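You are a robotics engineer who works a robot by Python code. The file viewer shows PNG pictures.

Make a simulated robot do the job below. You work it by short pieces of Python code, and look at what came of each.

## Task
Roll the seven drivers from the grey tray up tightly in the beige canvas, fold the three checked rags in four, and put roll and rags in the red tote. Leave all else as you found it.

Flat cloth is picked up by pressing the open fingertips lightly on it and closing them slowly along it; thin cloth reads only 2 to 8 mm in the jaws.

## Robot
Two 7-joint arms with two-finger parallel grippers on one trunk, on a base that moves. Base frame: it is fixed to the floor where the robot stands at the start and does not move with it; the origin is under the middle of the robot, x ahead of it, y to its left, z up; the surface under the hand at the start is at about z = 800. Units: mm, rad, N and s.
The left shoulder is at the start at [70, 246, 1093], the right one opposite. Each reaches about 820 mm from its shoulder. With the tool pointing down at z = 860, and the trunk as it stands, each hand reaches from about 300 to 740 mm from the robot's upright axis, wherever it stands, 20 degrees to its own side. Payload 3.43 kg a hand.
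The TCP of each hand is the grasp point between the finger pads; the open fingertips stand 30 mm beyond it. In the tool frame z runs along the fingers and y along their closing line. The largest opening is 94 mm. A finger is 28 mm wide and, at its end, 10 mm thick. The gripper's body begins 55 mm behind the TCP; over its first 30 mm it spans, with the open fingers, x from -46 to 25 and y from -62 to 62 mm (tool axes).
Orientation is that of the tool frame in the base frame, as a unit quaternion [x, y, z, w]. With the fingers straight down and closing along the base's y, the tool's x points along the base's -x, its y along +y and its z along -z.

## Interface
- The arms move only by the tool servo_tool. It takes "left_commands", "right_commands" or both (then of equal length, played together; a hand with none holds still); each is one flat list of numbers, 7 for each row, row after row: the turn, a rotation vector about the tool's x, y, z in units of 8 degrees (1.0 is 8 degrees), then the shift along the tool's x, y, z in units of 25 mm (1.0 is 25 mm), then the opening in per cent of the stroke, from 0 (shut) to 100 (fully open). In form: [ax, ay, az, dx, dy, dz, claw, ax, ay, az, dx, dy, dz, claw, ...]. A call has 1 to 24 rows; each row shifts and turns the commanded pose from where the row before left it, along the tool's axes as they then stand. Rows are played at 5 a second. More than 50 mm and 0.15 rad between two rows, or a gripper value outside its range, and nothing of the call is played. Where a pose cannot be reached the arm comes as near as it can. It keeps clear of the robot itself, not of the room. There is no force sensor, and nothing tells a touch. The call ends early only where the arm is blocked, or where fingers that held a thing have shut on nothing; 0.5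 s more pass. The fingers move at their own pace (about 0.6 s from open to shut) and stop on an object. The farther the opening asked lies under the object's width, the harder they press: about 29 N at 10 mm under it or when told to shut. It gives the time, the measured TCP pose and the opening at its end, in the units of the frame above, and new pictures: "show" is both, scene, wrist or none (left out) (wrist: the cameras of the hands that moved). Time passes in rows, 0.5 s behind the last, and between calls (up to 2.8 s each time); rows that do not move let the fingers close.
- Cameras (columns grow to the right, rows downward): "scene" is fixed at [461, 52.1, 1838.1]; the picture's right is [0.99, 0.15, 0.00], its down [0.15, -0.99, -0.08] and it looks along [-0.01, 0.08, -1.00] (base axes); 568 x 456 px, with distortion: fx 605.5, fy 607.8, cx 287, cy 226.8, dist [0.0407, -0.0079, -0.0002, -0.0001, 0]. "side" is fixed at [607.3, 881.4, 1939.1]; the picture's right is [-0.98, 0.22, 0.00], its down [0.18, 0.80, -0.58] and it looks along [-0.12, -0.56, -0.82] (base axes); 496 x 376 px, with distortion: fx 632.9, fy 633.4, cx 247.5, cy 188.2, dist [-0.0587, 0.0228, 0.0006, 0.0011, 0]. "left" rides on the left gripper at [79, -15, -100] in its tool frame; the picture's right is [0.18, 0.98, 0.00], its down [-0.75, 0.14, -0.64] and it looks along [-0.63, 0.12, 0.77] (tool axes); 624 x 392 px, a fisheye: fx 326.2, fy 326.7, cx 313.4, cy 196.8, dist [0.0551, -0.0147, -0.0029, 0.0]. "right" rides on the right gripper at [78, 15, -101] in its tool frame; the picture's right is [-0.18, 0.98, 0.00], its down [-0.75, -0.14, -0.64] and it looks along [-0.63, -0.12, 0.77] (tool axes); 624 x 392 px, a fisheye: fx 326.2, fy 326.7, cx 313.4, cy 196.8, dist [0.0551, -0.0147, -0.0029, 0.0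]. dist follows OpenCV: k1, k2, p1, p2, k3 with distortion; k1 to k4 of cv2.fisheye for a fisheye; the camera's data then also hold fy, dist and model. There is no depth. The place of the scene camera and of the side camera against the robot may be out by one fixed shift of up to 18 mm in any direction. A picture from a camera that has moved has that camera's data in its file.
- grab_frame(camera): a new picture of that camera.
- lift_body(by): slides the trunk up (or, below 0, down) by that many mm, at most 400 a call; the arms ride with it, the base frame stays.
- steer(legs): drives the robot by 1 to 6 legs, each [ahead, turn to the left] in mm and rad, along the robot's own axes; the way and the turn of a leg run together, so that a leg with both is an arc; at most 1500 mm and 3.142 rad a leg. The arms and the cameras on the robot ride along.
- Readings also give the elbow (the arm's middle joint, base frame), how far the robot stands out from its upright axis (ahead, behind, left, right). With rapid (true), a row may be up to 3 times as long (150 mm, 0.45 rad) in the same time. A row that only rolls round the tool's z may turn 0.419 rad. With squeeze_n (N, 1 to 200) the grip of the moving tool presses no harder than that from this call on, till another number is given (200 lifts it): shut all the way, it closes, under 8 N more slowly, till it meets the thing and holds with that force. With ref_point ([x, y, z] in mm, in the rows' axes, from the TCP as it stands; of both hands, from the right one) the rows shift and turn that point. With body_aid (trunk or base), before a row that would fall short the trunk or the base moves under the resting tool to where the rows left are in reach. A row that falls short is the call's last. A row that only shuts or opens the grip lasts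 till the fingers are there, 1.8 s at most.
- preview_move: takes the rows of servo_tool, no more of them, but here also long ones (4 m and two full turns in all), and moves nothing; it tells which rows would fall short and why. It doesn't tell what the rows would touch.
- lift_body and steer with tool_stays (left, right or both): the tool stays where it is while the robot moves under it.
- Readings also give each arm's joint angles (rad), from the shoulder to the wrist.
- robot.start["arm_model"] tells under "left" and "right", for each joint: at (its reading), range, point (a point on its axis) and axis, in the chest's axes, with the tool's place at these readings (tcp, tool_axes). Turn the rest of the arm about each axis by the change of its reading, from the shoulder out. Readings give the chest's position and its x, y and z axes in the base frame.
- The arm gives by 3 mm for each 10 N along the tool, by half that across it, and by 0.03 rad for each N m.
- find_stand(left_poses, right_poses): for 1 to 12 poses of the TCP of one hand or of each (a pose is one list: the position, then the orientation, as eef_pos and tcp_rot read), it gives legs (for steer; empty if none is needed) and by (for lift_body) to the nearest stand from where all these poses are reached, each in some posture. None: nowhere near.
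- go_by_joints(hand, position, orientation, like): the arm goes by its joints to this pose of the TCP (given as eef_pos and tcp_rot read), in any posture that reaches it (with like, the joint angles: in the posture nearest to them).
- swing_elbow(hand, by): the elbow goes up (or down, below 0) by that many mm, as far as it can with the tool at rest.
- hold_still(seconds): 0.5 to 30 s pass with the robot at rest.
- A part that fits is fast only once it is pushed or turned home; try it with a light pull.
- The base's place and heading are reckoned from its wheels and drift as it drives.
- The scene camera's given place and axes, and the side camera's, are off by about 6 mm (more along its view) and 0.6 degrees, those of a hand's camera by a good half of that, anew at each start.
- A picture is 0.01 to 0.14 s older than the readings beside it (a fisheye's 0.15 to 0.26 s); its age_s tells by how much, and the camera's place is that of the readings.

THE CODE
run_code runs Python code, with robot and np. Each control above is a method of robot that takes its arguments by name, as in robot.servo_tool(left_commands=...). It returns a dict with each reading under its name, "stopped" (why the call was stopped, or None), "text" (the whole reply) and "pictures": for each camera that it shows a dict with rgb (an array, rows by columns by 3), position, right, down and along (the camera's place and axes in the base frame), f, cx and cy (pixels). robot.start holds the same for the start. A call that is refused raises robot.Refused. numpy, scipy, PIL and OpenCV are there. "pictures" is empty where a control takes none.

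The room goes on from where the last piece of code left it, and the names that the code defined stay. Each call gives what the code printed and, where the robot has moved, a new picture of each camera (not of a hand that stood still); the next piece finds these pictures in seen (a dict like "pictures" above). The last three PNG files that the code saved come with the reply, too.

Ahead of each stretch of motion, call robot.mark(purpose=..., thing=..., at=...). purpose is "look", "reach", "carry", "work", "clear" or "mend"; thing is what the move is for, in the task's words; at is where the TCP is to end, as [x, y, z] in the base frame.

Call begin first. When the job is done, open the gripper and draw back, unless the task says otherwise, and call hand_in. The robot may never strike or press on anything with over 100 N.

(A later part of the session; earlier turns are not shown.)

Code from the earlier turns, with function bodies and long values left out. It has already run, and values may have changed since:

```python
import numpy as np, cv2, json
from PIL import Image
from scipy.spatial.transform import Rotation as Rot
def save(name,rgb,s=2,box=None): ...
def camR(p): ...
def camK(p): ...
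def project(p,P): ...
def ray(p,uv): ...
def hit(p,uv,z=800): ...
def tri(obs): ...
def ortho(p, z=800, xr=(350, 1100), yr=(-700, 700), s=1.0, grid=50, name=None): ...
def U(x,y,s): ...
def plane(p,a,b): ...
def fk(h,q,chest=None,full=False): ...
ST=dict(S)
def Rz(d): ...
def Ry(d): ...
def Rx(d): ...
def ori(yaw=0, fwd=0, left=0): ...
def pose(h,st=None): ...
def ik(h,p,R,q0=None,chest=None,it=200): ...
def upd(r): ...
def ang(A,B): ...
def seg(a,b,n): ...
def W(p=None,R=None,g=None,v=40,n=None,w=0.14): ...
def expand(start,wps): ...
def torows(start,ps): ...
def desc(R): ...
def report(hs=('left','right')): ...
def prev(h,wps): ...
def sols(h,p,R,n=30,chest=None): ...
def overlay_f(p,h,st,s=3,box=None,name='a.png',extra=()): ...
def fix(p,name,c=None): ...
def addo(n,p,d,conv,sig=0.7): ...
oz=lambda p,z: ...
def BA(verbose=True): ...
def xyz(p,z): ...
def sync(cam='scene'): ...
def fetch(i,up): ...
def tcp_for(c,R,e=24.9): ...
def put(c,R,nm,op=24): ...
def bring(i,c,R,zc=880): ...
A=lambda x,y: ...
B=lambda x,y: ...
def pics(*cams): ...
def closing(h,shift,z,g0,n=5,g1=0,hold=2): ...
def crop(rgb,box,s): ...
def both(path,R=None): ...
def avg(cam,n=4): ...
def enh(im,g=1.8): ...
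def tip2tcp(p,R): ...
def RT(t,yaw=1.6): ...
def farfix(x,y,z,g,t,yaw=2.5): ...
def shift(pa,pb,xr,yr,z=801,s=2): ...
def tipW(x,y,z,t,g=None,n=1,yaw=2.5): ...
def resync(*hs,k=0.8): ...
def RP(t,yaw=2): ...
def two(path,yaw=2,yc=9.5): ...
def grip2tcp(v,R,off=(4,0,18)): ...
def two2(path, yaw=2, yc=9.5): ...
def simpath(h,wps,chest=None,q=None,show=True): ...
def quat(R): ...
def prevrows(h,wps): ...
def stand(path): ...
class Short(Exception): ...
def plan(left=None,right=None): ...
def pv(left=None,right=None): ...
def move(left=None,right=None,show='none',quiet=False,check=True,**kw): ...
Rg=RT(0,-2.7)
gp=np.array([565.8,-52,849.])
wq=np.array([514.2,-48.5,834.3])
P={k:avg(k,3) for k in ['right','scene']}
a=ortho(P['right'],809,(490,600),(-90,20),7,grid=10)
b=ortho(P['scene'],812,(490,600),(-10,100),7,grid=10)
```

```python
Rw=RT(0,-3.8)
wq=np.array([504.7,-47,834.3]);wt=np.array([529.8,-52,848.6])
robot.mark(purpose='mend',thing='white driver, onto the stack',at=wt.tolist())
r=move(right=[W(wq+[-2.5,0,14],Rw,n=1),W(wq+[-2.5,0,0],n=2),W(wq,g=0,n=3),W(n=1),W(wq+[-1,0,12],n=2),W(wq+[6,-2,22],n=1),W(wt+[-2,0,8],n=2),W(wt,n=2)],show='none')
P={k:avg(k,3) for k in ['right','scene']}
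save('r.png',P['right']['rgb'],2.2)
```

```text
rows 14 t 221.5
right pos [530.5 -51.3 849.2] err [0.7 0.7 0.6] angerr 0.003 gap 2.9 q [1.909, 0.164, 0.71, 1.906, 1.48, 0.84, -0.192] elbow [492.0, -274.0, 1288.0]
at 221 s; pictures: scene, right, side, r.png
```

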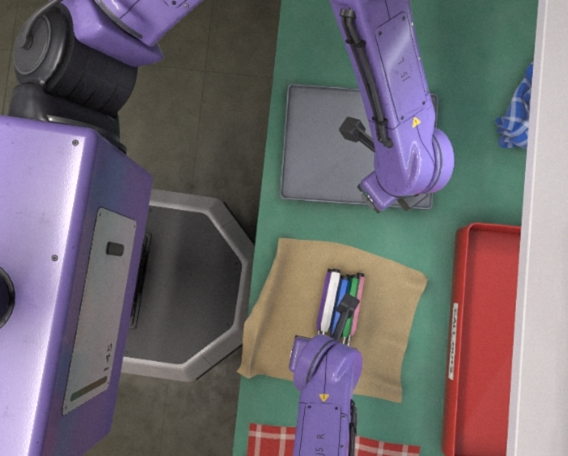

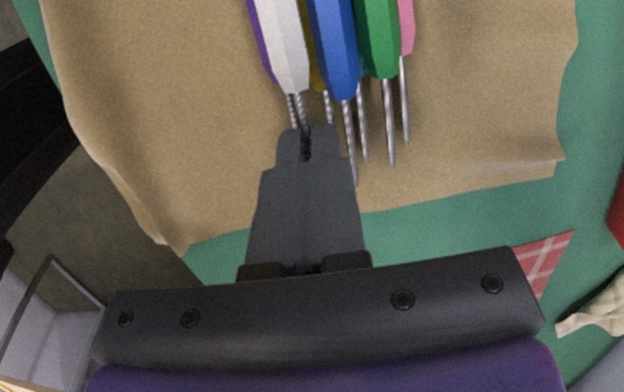

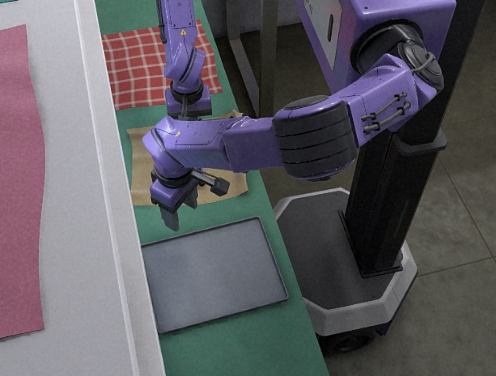

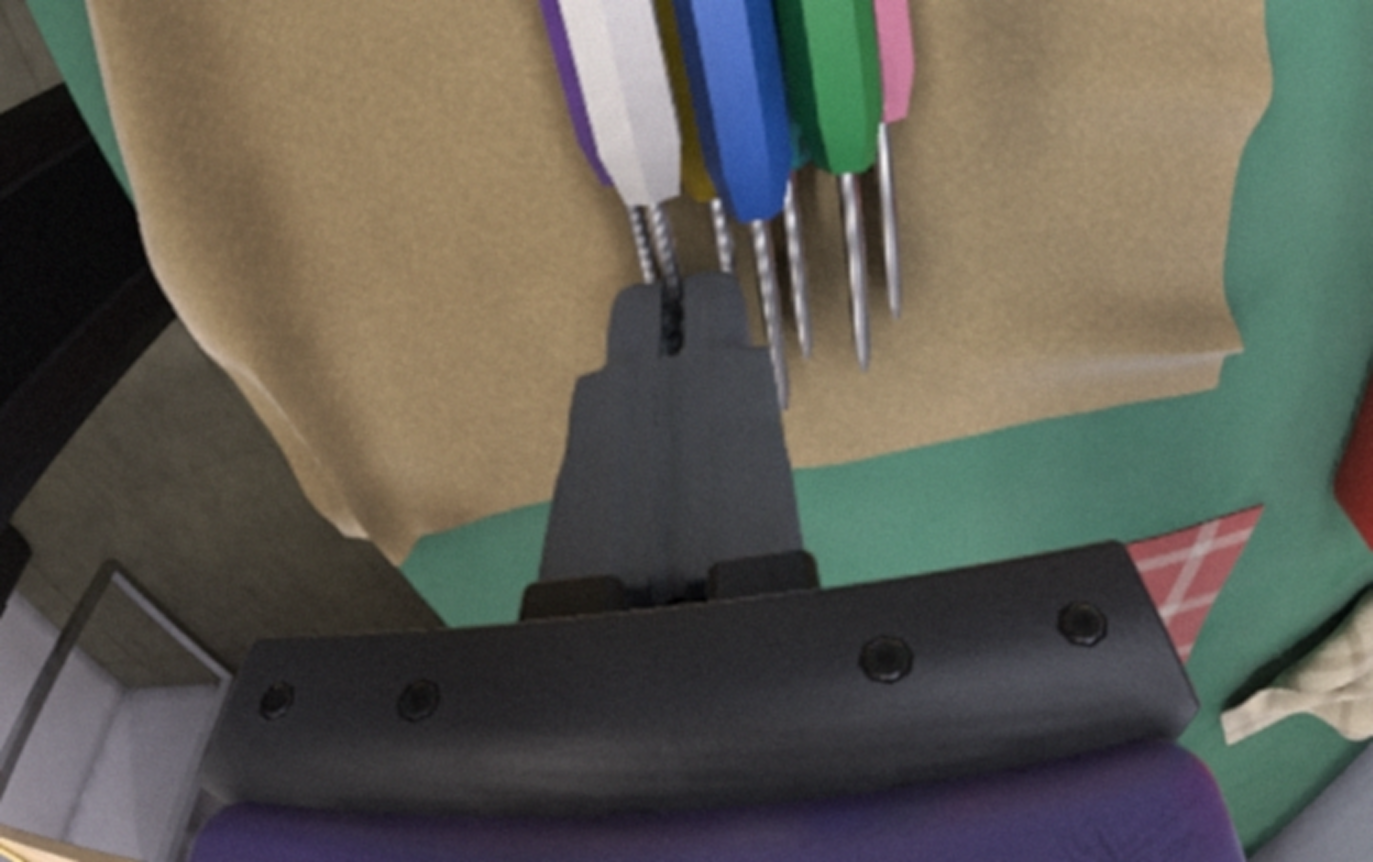

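```python
def chest_at(bx,cz,by=0): return (np.array([bx,by,cz],float),np.eye(3))
def foldposes(path,yL,yR,yaw=-3,xs=0.05):
    out={'left':[],'right':[]}
    for x,z,t in path:
        R=RP(t,yaw)
        for h,y in(('left',yL),('right',yR)):
            out[h].append((grip2tcp([x+xs*y,y,z],R,(0,0,24)),R))
    return out
path=[(668,807,-10),(660,835,-2),(640,866,12),(612,884,26),(583,890,40),(555,882,55),(535,868,68),(520,852,80)]
def simlist(h,lst,chest,q):
    res=[]
    prev=None
    for p,R in lst:
        if prev is None: q,e1,e2=ik(h,p,R,q,chest,400)
        else:
            for s in np.linspace(0,1,5)[1:]:
                Ri=Rot.from_rotvec(s*Rot.from_matrix(R@prev[1].T).as_rotvec()).as_matrix()@prev[1]
                q,e1,e2=ik(h,prev[0]+(p-prev[0])*s,Ri,q,chest)
        prev=(p,R);f=fk(h,q,chest,True)
        res.append((round(e1,1),round(e2,3),np.round(q,2).tolist(),np.round(f[2][3]).tolist(),np.round(f[2][5]).tolist()))
    return res
fp=foldposes(path,88,-92)
for bx,cz in [(142,1213),(70,1213),(70,1130),(30,1130)]:
    for h in ['left','right']:
        res=simlist(h,fp[h],chest_at(bx,cz),np.array(ST[h+'_joint angles']))
        print(bx,cz,h)
        for k in (0,4,5,6,7): print('   ',path[k],res[k])
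```

```text
142 1213 left
    (668, 807, -10) (np.float64(0.0), np.float64(0.0), [1.68, 0.09, 0.69, 1.14, -0.53, -1.18, 0.96], [503.0, 254.0, 1222.0], [709.0, 86.0, 1018.0])
    (583, 890, 40) (np.float64(0.0), np.float64(0.0), [2.23, -0.08, 0.49, 2.26, -2.25, -0.97, 2.96], [455.0, 210.0, 1369.0], [450.0, 95.0, 1054.0])
    (555, 882, 55) (np.float64(0.0), np.float64(0.0), [1.74, 0.29, 0.66, 2.31, -2.34, -1.81, 3.0], [494.0, 312.0, 1238.0], [384.0, 97.0, 1005.0])
    (535, 868, 68) (np.float64(0.0), np.float64(0.0), [1.32, 0.45, 0.77, 2.23, -2.61, -2.21, 3.0], [468.0, 354.0, 1126.0], [341.0, 98.0, 948.0])
    (520, 852, 80) (np.float64(3.9), np.float64(0.041), [1.05, 0.48, 0.82, 2.08, -2.86, -2.38, 3.0], [434.0, 360.0, 1063.0], [314.0, 99.0, 890.0])
142 1213 right
    (668, 807, -10) (np.float64(0.1), np.float64(0.0), [1.64, 0.2, 0.82, 1.21, 1.78, 1.21, -2.66], [501.0, -281.0, 1212.0], [700.0, -94.0, 1018.0])
    (583, 890, 40) (np.float64(0.0), np.float64(0.0), [2.11, 0.09, 0.59, 2.26, 0.4, 1.2, -0.92], [473.0, -256.0, 1341.0], [441.0, -85.0, 1054.0])
    (555, 882, 55) (np.float64(0.0), np.float64(0.0), [2.02, -0.2, 0.52, 2.3, 0.11, 1.64, -0.71], [476.0, -175.0, 1312.0], [375.0, -83.0, 1005.0])
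    (535, 868, 68) (np.float64(0.0), np.float64(0.0), [1.82, -0.4, 0.43, 2.22, -0.1, 2.1, -0.76], [472.0, -122.0, 1251.0], [332.0, -82.0, 948.0])
    (520, 852, 80) (np.float64(0.1), np.float64(0.0), [1.54, -0.4, 0.34, 2.05, -0.61, 2.69, -1.2], [474.0, -124.0, 1176.0], [305.0, -81.0, 889.0])
70 1213 left
    (668, 807, -10) (np.float64(0.1), np.float64(0.0), [1.4, -0.11, 0.76, 0.41, -0.36, -1.53, 0.8], [418.0, 194.0, 1145.0], [709.0, 86.0, 1018.0])
    (583, 890, 40) (np.float64(0.0), np.float64(0.0), [2.23, -0.14, 0.39, 2.04, -2.3, -0.71, 2.84], [382.0, 195.0, 1367.0], [450.0, 95.0, 1054.0])
    (555, 882, 55) (np.float64(0.1), np.float64(0.0), [1.95, 0.11, 0.53, 2.14, -2.37, -1.43, 3.0], [419.0, 262.0, 1295.0], [384.0, 97.0, 1005.0])
    (535, 868, 68) (np.float64(0.0), np.float64(0.0), [1.55, 0.34, 0.67, 2.1, -2.58, -1.92, 3.0], [419.0, 324.0, 1184.0], [341.0, 98.0, 948.0])
    (520, 852, 80) (np.float64(0.0), np.float64(0.001), [1.24, 0.42, 0.78, 1.97, -2.85, -2.14, 3.0], [391.0, 345.0, 1104.0], [314.0, 99.0, 889.0])
70 1213 right
    (668, 807, -10) (np.float64(0.5), np.float64(0.014), [1.4, 0.04, 1.05, 0.62, 1.57, 1.52, -3.0], [424.0, -232.0, 1150.0], [700.0, -94.0, 1018.0])
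    (583, 890, 40) (np.float64(0.0), np.float64(0.0), [1.86, 0.4, 0.8, 2.05, 0.35, 1.27, -1.4], [410.0, -339.0, 1271.0], [441.0, -85.0, 1054.0])
    (555, 882, 55) (np.float64(0.0), np.float64(0.0), [1.82, 0.23, 0.65, 2.14, -0.09, 1.62, -1.16], [423.0, -295.0, 1261.0], [375.0, -83.0, 1005.0])
    (535, 868, 68) (np.float64(0.0), np.float64(0.0), [1.73, -0.02, 0.51, 2.09, -0.34, 1.99, -1.06], [429.0, -227.0, 1235.0], [332.0, -82.0, 948.0])
    (520, 852, 80) (np.float64(0.0), np.float64(0.0), [1.61, -0.27, 0.35, 1.96, -0.48, 2.33, -1.05], [417.0, -160.0, 1195.0], [305.0, -81.0, 889.0])
70 1130 left
    (668, 807, -10) (np.float64(0.2), np.float64(0.0), [1.68, -0.0, 0.74, 0.76, -0.29, -1.53, 0.9], [430.0, 226.0, 1141.0], [709.0, 86.0, 1018.0])
    (583, 890, 40) (np.float64(0.0), np.float64(0.0), [2.55, -0.16, 0.41, 2.14, -2.15, -0.49, 2.68], [322.0, 188.0, 1350.0], [450.0, 95.0, 1054.0])
    (555, 882, 55) (np.float64(0.2), np.float64(0.0), [2.32, 0.03, 0.53, 2.3, -2.25, -1.21, 3.0], [369.0, 239.0, 1309.0], [384.0, 97.0, 1005.0])
    (535, 868, 68) (np.float64(0.0), np.float64(0.0), [1.85, 0.34, 0.68, 2.31, -2.38, -1.9, 3.0], [415.0, 326.0, 1184.0], [341.0, 98.0, 948.0])
    (520, 852, 80) (np.float64(0.0), np.float64(0.0), [1.48, 0.46, 0.78, 2.23, -2.65, -2.23, 3.0], [405.0, 357.0, 1084.0], [314.0, 99.0, 889.0])
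70 1130 right
    (668, 807, -10) (np.float64(0.0), np.float64(0.0), [1.68, 0.09, 0.86, 0.86, 1.81, 1.52, -2.97], [431.0, -250.0, 1142.0], [700.0, -94.0, 1018.0])
    (583, 890, 40) (np.float64(0.0), np.float64(0.0), [2.32, 0.22, 0.64, 2.15, 0.76, 0.98, -1.23], [366.0, -292.0, 1308.0], [441.0, -85.0, 1054.0])
    (555, 882, 55) (np.float64(0.0), np.float64(0.0), [2.28, 0.04, 0.59, 2.3, 0.3, 1.34, -0.88], [375.0, -241.0, 1301.0], [375.0, -83.0, 1005.0])
    (535, 868, 68) (np.float64(0.0), np.float64(0.0), [2.19, -0.24, 0.52, 2.3, 0.08, 1.72, -0.72], [382.0, -165.0, 1270.0], [332.0, -82.0, 948.0])
    (520, 852, 80) (np.float64(0.0), np.float64(0.0), [1.99, -0.4, 0.43, 2.21, -0.13, 2.15, -0.81], [390.0, -122.0, 1211.0], [305.0, -81.0, 889.0])
30 1130 left
    (668, 807, -10) (np.float64(10.9), np.float64(0.015), [1.53, -0.2, 0.35, 0.28, 0.19, -1.71, 0.77], [380.0, 178.0, 1092.0], [696.0, 91.0, 1020.0])
    (583, 890, 40) (np.float64(204.4), np.float64(0.489), [1.46, -0.4, 1.57, 0.03, -1.28, -1.28, 0.37], [353.0, 106.0, 1102.0], [667.0, -9.0, 1066.0])
    (555, 882, 55) (np.float64(273.8), np.float64(0.73), [1.34, -0.4, 1.57, 0.03, -1.07, -0.88, -0.16], [348.0, 106.0, 1071.0], [655.0, -9.0, 998.0])
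    (535, 868, 68) (np.float64(270.2), np.float64(0.7), [0.73, -0.4, 1.57, 0.03, 1.67, -0.99, -2.63], [270.0, 106.0, 940.0], [480.0, -9.0, 705.0])
    (520, 852, 80) (np.float64(225.3), np.float64(0.557), [0.6, -0.4, 1.56, 0.03, 1.99, -1.39, -2.75], [243.0, 106.0, 919.0], [421.0, -9.0, 658.0])
30 1130 right
    (668, 807, -10) (np.float64(7.3), np.float64(0.156), [1.52, -0.01, 1.06, 0.51, 1.57, 1.7, -3.0], [388.0, -218.0, 1101.0], [690.0, -95.0, 1019.0])
    (583, 890, 40) (np.float64(0.0), np.float64(0.0), [2.02, 0.46, 0.89, 2.02, 0.62, 1.22, -1.62], [350.0, -355.0, 1231.0], [441.0, -85.0, 1054.0])
    (555, 882, 55) (np.float64(0.0), np.float64(0.0), [2.02, 0.36, 0.76, 2.18, 0.14, 1.47, -1.3], [359.0, -329.0, 1233.0], [375.0, -83.0, 1005.0])
    (535, 868, 68) (np.float64(0.0), np.float64(0.0), [1.98, 0.15, 0.62, 2.2, -0.19, 1.8, -1.13], [375.0, -272.0, 1222.0], [332.0, -82.0, 948.0])
    (520, 852, 80) (np.float64(0.0), np.float64(0.0), [1.89, -0.12, 0.47, 2.13, -0.38, 2.15, -1.06], [380.0, -199.0, 1195.0], [305.0, -81.0, 889.0])
at 221 s; pictures: none, as the robot has not moved
```

```python
def RQ(t,yaw=-3): return Rz(yaw)@ori(-179.9,t)
def foldposes(path,yL,yR,yaw=-3,xs=0.05):
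    out={'left':[],'right':[]}
    for x,z,t in path:
        R=RQ(t,yaw)
        for h,y in(('left',yL),('right',yR)):
            out[h].append((grip2tcp([x+xs*y,y,z],R,(0,0,24)),R))
    return out
path=[(668,807,-22),(660,835,-10),(640,866,6),(612,884,22),(583,890,38),(555,882,53),(535,868,66),(520,855,78)]
fp=foldposes(path,88,-92)
for bx,cz in [(142,1213),(142,1150),(100,1170)]:
    for h in ['left','right']:
        q=np.array(ST[h+'_joint angles']);q[6]+= (-2.3 if h=='left' else 1.5)
        res=simlist(h,fp[h],chest_at(bx,cz),q)
        print(bx,cz,h)
        for k in (0,2,4,5,6,7): print('   ',path[k],[float(v) for v in res[k][:2]],*res[k][2:])
```

```text
142 1213 left
    (668, 807, -22) [0.1, 0.0] [1.48, 0.03, 0.85, 0.77, -0.38, -1.62, -2.17] [499.0, 233.0, 1167.0] [752.0, 84.0, 1005.0]
    (640, 866, 6) [0.0, 0.0] [1.99, 0.22, 0.66, 1.69, -1.02, -0.85, -1.79] [483.0, 292.0, 1308.0] [622.0, 89.0, 1079.0]
    (583, 890, 38) [0.0, 0.0] [2.16, 0.09, 0.55, 2.25, -2.19, -1.03, -0.37] [467.0, 256.0, 1353.0] [456.0, 95.0, 1059.0]
    (555, 882, 53) [0.0, 0.0] [1.98, -0.02, 0.52, 2.32, -2.24, -1.59, 0.08] [487.0, 225.0, 1305.0] [389.0, 97.0, 1011.0]
    (535, 868, 66) [0.0, 0.0] [1.74, -0.12, 0.46, 2.25, -2.11, -2.13, 0.43] [498.0, 199.0, 1236.0] [344.0, 98.0, 955.0]
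    (520, 855, 78) [0.0, 0.0] [1.48, -0.08, 0.42, 2.11, -1.91, -2.7, 0.77] [496.0, 210.0, 1160.0] [315.0, 99.0, 899.0]
142 1213 right
    (668, 807, -22) [0.0, 0.0] [1.54, 0.07, 0.78, 0.88, 1.93, 1.52, 0.14] [501.0, -247.0, 1183.0] [743.0, -96.0, 1005.0]
    (640, 866, 6) [0.0, 0.0] [1.98, 0.26, 0.68, 1.73, 1.59, 0.88, 1.05] [482.0, -302.0, 1305.0] [613.0, -91.0, 1079.0]
    (583, 890, 38) [0.0, 0.0] [2.16, 0.05, 0.57, 2.25, 0.48, 1.1, 2.27] [467.0, -244.0, 1354.0] [447.0, -85.0, 1059.0]
    (555, 882, 53) [0.0, 0.0] [2.07, -0.23, 0.52, 2.31, 0.18, 1.55, 2.49] [469.0, -167.0, 1323.0] [380.0, -83.0, 1011.0]
    (535, 868, 66) [0.0, 0.0] [1.85, -0.4, 0.44, 2.23, -0.05, 2.02, 2.42] [471.0, -122.0, 1260.0] [335.0, -82.0, 955.0]
    (520, 855, 78) [0.1, 0.0] [1.58, -0.4, 0.35, 2.09, -0.51, 2.59, 2.02] [475.0, -124.0, 1187.0] [306.0, -81.0, 899.0]
142 1150 left
    (668, 807, -22) [0.0, 0.0] [1.65, 0.1, 0.85, 0.95, -0.31, -1.66, -2.09] [503.0, 252.0, 1154.0] [752.0, 84.0, 1005.0]
    (640, 866, 6) [0.0, 0.0] [2.11, 0.29, 0.72, 1.76, -0.91, -0.98, -1.81] [466.0, 310.0, 1278.0] [622.0, 89.0, 1079.0]
    (583, 890, 38) [0.0, 0.0] [2.39, 0.13, 0.59, 2.34, -2.03, -0.92, -0.52] [427.0, 268.0, 1345.0] [456.0, 95.0, 1059.0]
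    (555, 882, 53) [0.0, 0.0] [2.25, -0.0, 0.6, 2.45, -2.15, -1.45, 0.02] [452.0, 228.0, 1313.0] [389.0, 97.0, 1011.0]
    (535, 868, 66) [0.0, 0.0] [2.04, -0.2, 0.54, 2.42, -2.0, -1.99, 0.45] [473.0, 174.0, 1256.0] [344.0, 98.0, 955.0]
    (520, 855, 78) [0.0, 0.0] [1.81, -0.32, 0.44, 2.31, -1.67, -2.55, 0.9] [481.0, 143.0, 1188.0] [315.0, 99.0, 900.0]
142 1150 right
    (668, 807, -22) [0.0, 0.0] [1.7, 0.13, 0.79, 1.04, 1.94, 1.57, 0.17] [502.0, -264.0, 1167.0] [743.0, -96.0, 1005.0]
    (640, 866, 6) [0.0, 0.0] [2.11, 0.32, 0.74, 1.8, 1.65, 1.01, 0.95] [464.0, -318.0, 1276.0] [613.0, -91.0, 1079.0]
    (583, 890, 38) [0.0, 0.0] [2.37, 0.13, 0.64, 2.35, 0.68, 1.03, 2.14] [431.0, -267.0, 1340.0] [447.0, -85.0, 1059.0]
    (555, 882, 53) [0.0, 0.0] [2.31, -0.13, 0.63, 2.44, 0.33, 1.44, 2.44] [439.0, -191.0, 1323.0] [380.0, -83.0, 1011.0]
    (535, 868, 66) [0.0, 0.0] [2.14, -0.39, 0.58, 2.4, 0.13, 1.89, 2.49] [445.0, -120.0, 1270.0] [335.0, -82.0, 955.0]
    (520, 855, 78) [0.2, 0.001] [1.82, -0.4, 0.49, 2.29, -0.38, 2.55, 2.07] [471.0, -121.0, 1189.0] [306.0, -81.0, 899.0]
100 1170 left
    (668, 807, -22) [0.2, 0.0] [1.38, -0.16, 0.89, 0.26, -0.22, -1.96, -2.2] [444.0, 178.0, 1099.0] [752.0, 84.0, 1005.0]
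    (640, 866, 6) [0.0, 0.0] [2.01, 0.23, 0.71, 1.56, -0.84, -0.98, -1.93] [438.0, 293.0, 1272.0] [622.0, 89.0, 1079.0]
    (583, 890, 38) [0.0, 0.0] [2.32, 0.08, 0.53, 2.19, -2.09, -0.81, -0.56] [400.0, 254.0, 1349.0] [456.0, 95.0, 1059.0]
    (555, 882, 53) [0.0, 0.0] [2.18, 0.02, 0.53, 2.31, -2.25, -1.35, -0.07] [423.0, 237.0, 1314.0] [389.0, 97.0, 1011.0]
    (535, 868, 66) [0.0, 0.0] [1.97, -0.09, 0.49, 2.29, -2.18, -1.88, 0.29] [445.0, 206.0, 1257.0] [344.0, 98.0, 955.0]
    (520, 855, 78) [0.0, 0.0] [1.73, -0.13, 0.43, 2.19, -2.01, -2.39, 0.6] [456.0, 196.0, 1188.0] [315.0, 99.0, 899.0]
100 1170 right
    (668, 807, -22) [0.1, 0.0] [1.52, -0.04, 0.76, 0.58, 1.92, 1.76, -0.08] [457.0, -215.0, 1134.0] [743.0, -96.0, 1005.0]
    (640, 866, 6) [0.0, 0.0] [2.01, 0.27, 0.74, 1.6, 1.69, 1.01, 0.83] [437.0, -303.0, 1270.0] [613.0, -91.0, 1079.0]
    (583, 890, 38) [0.0, 0.0] [2.28, 0.12, 0.59, 2.2, 0.67, 0.96, 2.1] [406.0, -264.0, 1340.0] [447.0, -85.0, 1059.0]
    (555, 882, 53) [0.0, 0.0] [2.22, -0.09, 0.55, 2.31, 0.27, 1.37, 2.4] [414.0, -204.0, 1322.0] [380.0, -83.0, 1011.0]
    (535, 868, 66) [0.0, 0.0] [2.08, -0.35, 0.48, 2.28, 0.08, 1.79, 2.49] [417.0, -135.0, 1276.0] [335.0, -82.0, 955.0]
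    (520, 855, 78) [0.0, 0.0] [1.82, -0.4, 0.4, 2.17, -0.25, 2.3, 2.24] [430.0, -123.0, 1209.0] [306.0, -81.0, 899.0]
at 221 s; pictures: none, as the robot has not moved
```

```python
Rq=RQ(-20)
hl=tip2tcp([676,88,842],Rq);hr=tip2tcp([668,-94,842],Rq)
wr=[W(wt+[-3,0,-0.5],g=12.5,n=2),W(wt+[-3,0,16],n=2),W([560,-70,885],Rz(-3)@ori(-115,-3),30,n=3),W(hr,Rq,40,n=8)]
wl=[W(n=1),W([620,170,915],Rz(-3)@ori(-112,-6),n=7),W(hl,Rq,42,n=7)]
print(pv(wl,wr))
fp=foldposes(path,88,-92)
print(pv(wl+[W(p,R,0) for p,R in fp['left']],wr+[W(p,R,0) for p,R in fp['right']]))
```

```text
every row is in reach
every row is in reach
at 221 s; pictures: scene, side
```

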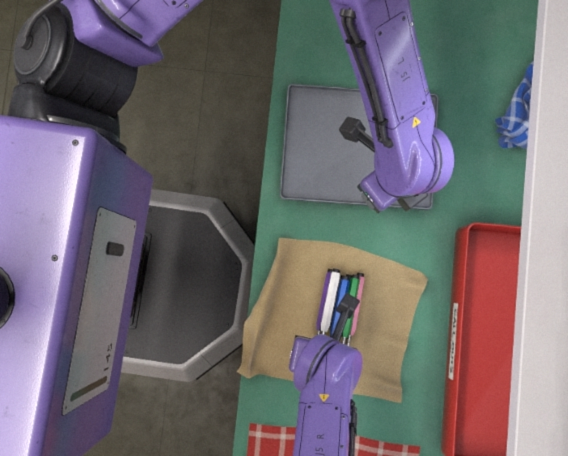

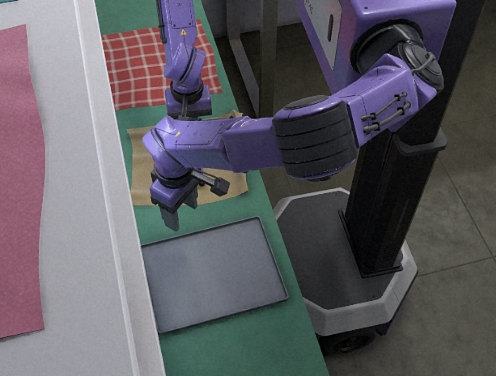

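```python
RqL=RQ(-14);RqR=RQ(-20)
hl=tip2tcp([680,86,840],RqL);hr=tip2tcp([668,-94,840],RqR)
robot.mark(purpose='reach',thing='far edge of the beige canvas',at=hr.tolist())
wr=[W(wt+[-3,0,-0.5],g=12.5,n=2),W(wt+[-3,0,16],n=2),W([560,-70,885],Rz(-3)@ori(-115,-3),30,n=3),W(hr,RqR,40,n=9)]
wl=[W([620,175,918],Rz(-3)@ori(-108,-5),n=8),W(hl,RqL,42,n=8)]
r=move(left=wl,right=wr,show='none')
P={k:avg(k,3) for k in ['scene','side','left','right']}
a=ortho(P['scene'],803,(380,760),(-200,200),2.2,grid=50)
b=ortho(P['side'],803,(380,760),(-200,200),2.2,grid=50)
Image.fromarray(np.hstack([a,b])).save('a.png')
save('l.png',P['left']['rgb'],2.4);save('r.png',P['right']['rgb'],2.4)
```

```text
rows 19 t 226.1
left pos [687.1  85.5 870. ] err [-0.1 -0.1  0.9] angerr 0.004 gap 41.0 q [1.506, 0.23, 1.152, 1.059, -0.756, -1.611, -1.957] elbow [498.0, 286.0, 1182.0]
right pos [678.5 -94.5 869.5] err [0.3 0.  1.3] angerr 0.008 gap 40.2 q [1.667, 0.112, 0.761, 1.009, 1.962, 1.494, 0.194] elbow [503.0, -258.0, 1220.0]
at 226 s; pictures: scene, right, left, side, a.png, l.png, r.png
```

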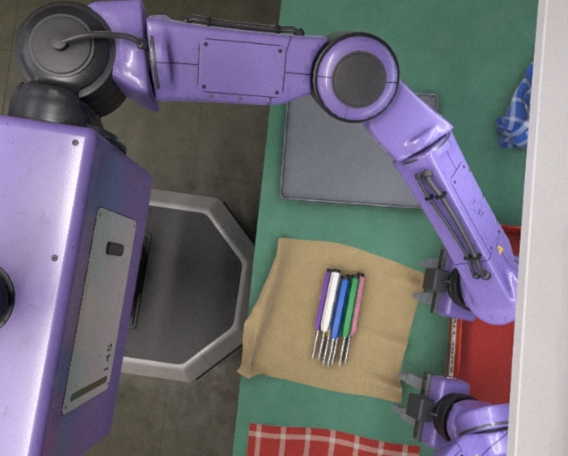

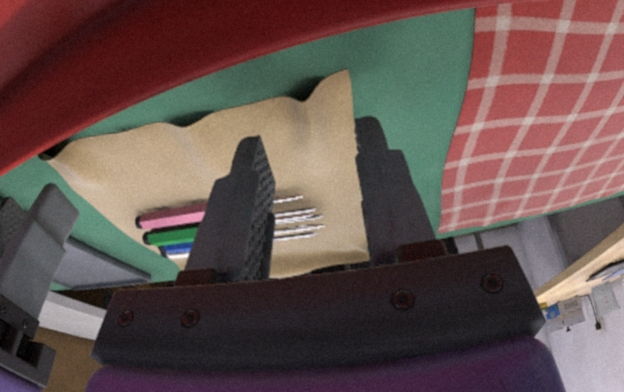

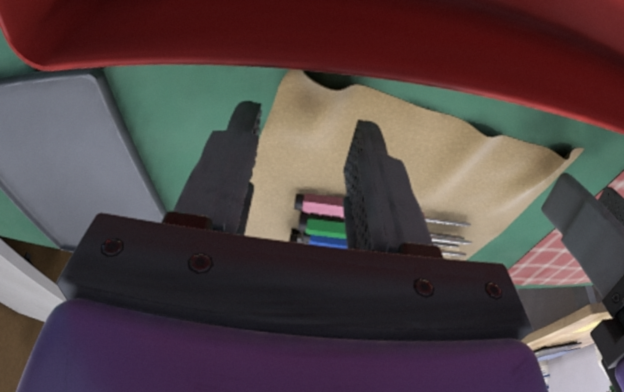

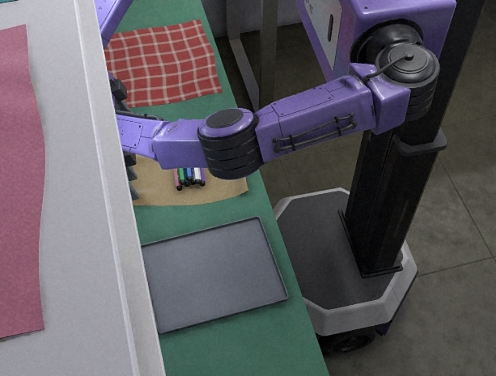

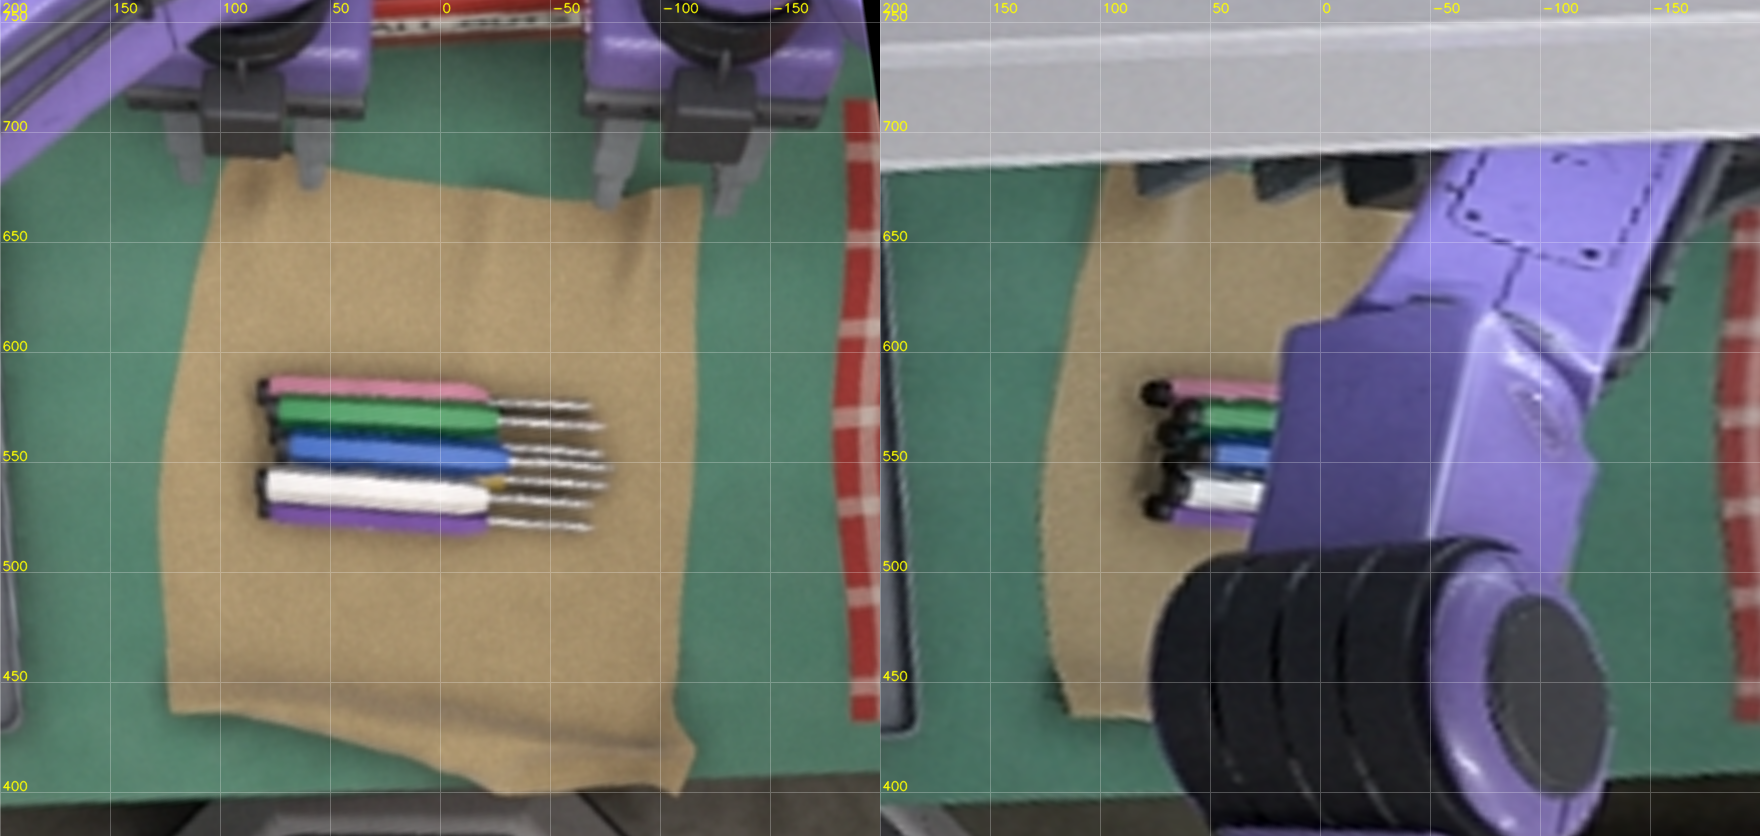

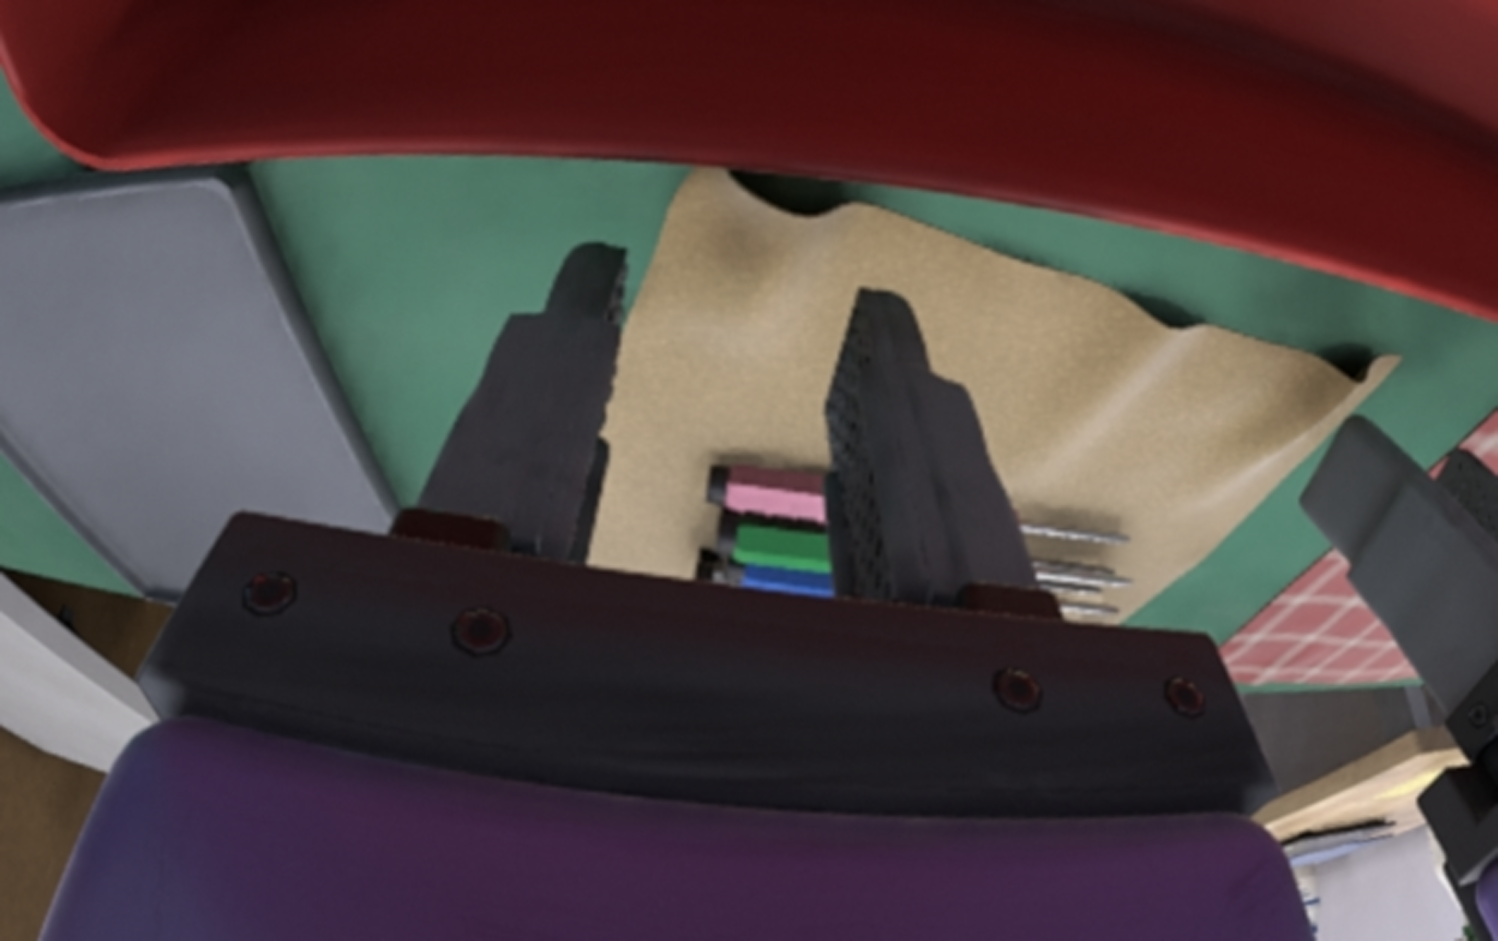

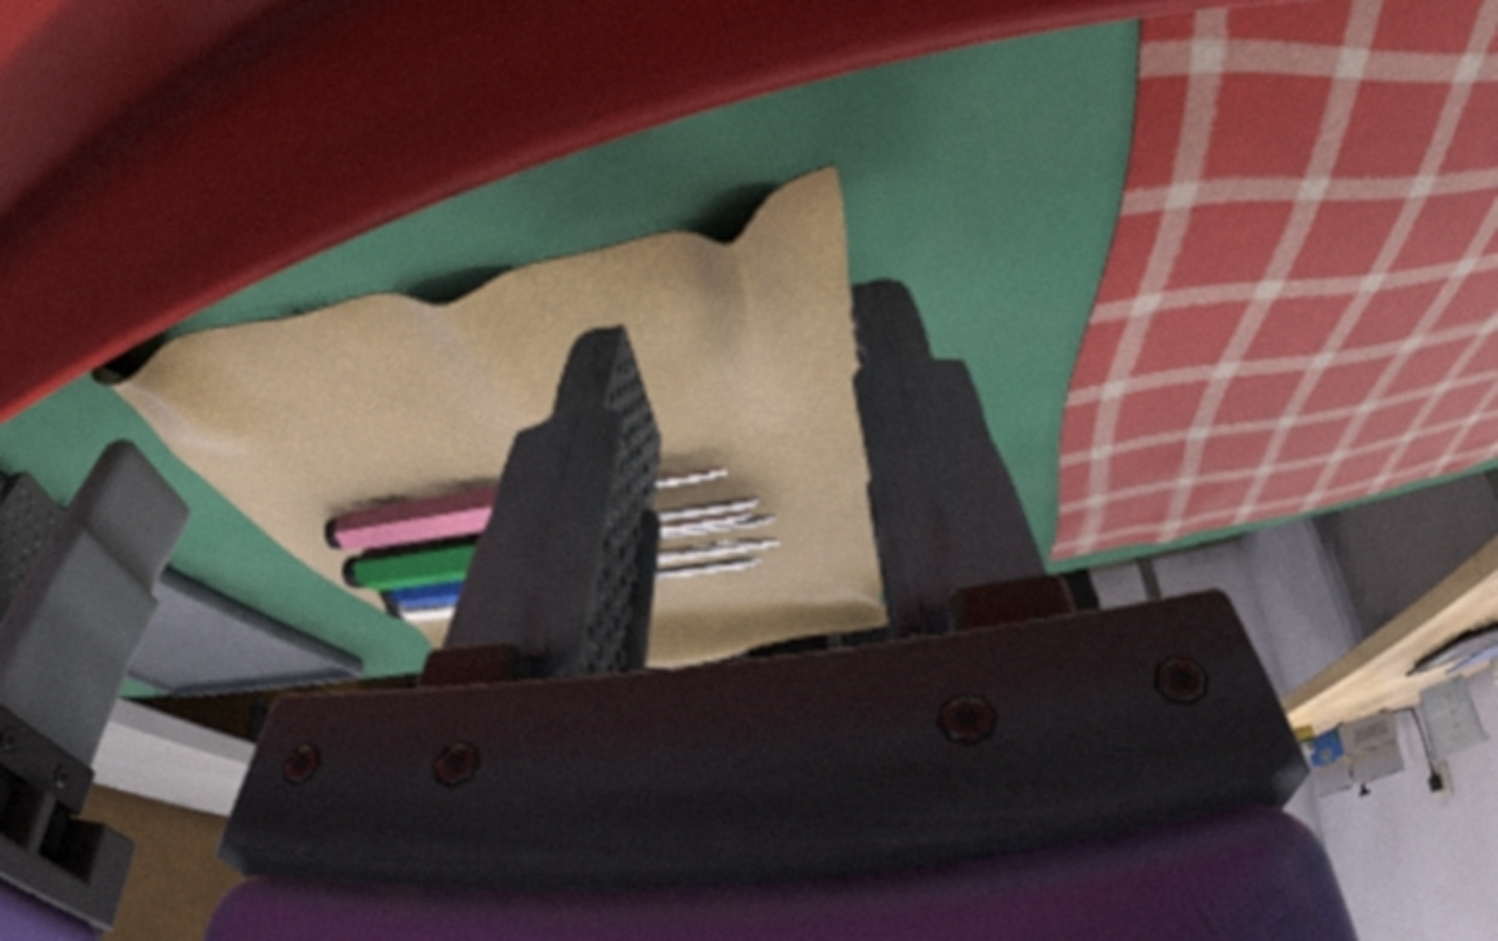

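```python
s=2.4
print('L apex',tri([(P['left'],(812/s,217/s)),(P['right'],(105/s,383/s))]))
print('R apex',tri([(P['left'],(1360/s,381/s)),(P['right'],(730/s,242/s))]))
print('R corner',tri([(P['left'],(1399/s,355/s)),(P['right'],(835/s,166/s))]), hit(P['right'],(835/s,166/s),801))
print('M apex',tri([(P['left'],(1180/s,328/s)),(P['right'],(445/s,303/s))]))
a=ortho(P['left'],801,(620,720),(20,140),6,grid=10)
b=ortho(P['right'],801,(620,720),(-140,0),6,grid=10)
Image.fromarray(np.hstack([a,b])).save('a.png')
for h in ['left','right']:
    p=P[h]
    print(h,p['position'])
```

```text
L apex (array([695.50440113,  72.02130086, 821.97798894]), [1.0, 1.0])
R apex (array([674.27564463, -92.34415061, 814.10318346]), [0.4, 0.4])
R corner (array([ 677.35218112, -116.55352718,  800.6842062 ]), [0.5, 0.5]) [ 676.90810178 -116.58261137  801.        ]
M apex (array([675.88934992, -25.83932724, 812.09463213]), [0.1, 0.1])
left [783.13225904  88.5603401  951.06759753]
right [ 782.5057943  -115.03253291  934.64792781]
at 226 s; pictures: a.png
```

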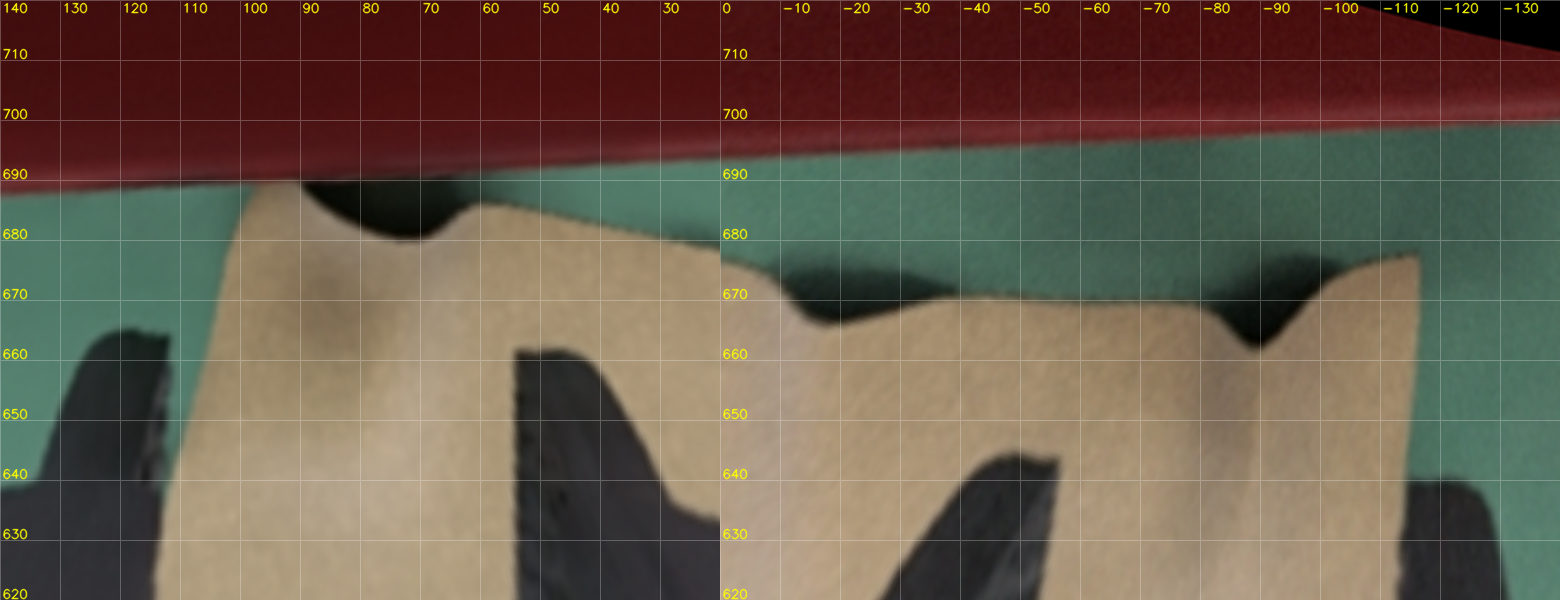

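```python
tL0,tR0=-12,-16
RqL=RQ(tL0);RqR=RQ(tR0)
def tp(x,y,z,R,g=None,n=1): return W(tip2tcp([x,y,z],R),R,g,n=n)
robot.mark(purpose='reach',thing='far edge of the beige canvas',at=tip2tcp([670,-89,804],RqR).tolist())
wl=[tp(686,78,818,RqL,46,2),tp(686,78,804.5,RqL,46,3),tp(686,71,804.5,RqL,0,8),W(n=1)]
wr=[tp(669.5,-93,818,RqR,36,2),tp(669.5,-93,803.7,RqR,36,3),tp(669.5,-89,803.7,RqR,0,8),W(n=1)]
r=move(left=wl,right=wr,show='none')
P={k:avg(k,3) for k in ['scene','left','right']}
a=ortho(P['scene'],803,(480,760),(-200,200),3.2,grid=50)
Image.fromarray(a).save('a.png')
save('l.png',P['left']['rgb'],2.0);save('r.png',P['right']['rgb'],2.0)
```

```text
rows 14 t 236.1
left pos [691.9  70.2 834.3] err [-0.3 -0.5  0.5] angerr 0.005 gap 1.8 q [1.419, 0.159, 1.166, 0.949, -0.84, -1.541, -1.995] elbow [497.0, 265.0, 1158.0]
right pos [678.3 -89.5 834. ] err [ 0.5 -0.1  1.5] angerr 0.012 gap 1.8 q [1.609, 0.112, 0.768, 1.025, 1.934, 1.34, 0.288] elbow [502.0, -258.0, 1203.0]
at 236 s; pictures: scene, right, left, side, a.png, l.png, r.png
```

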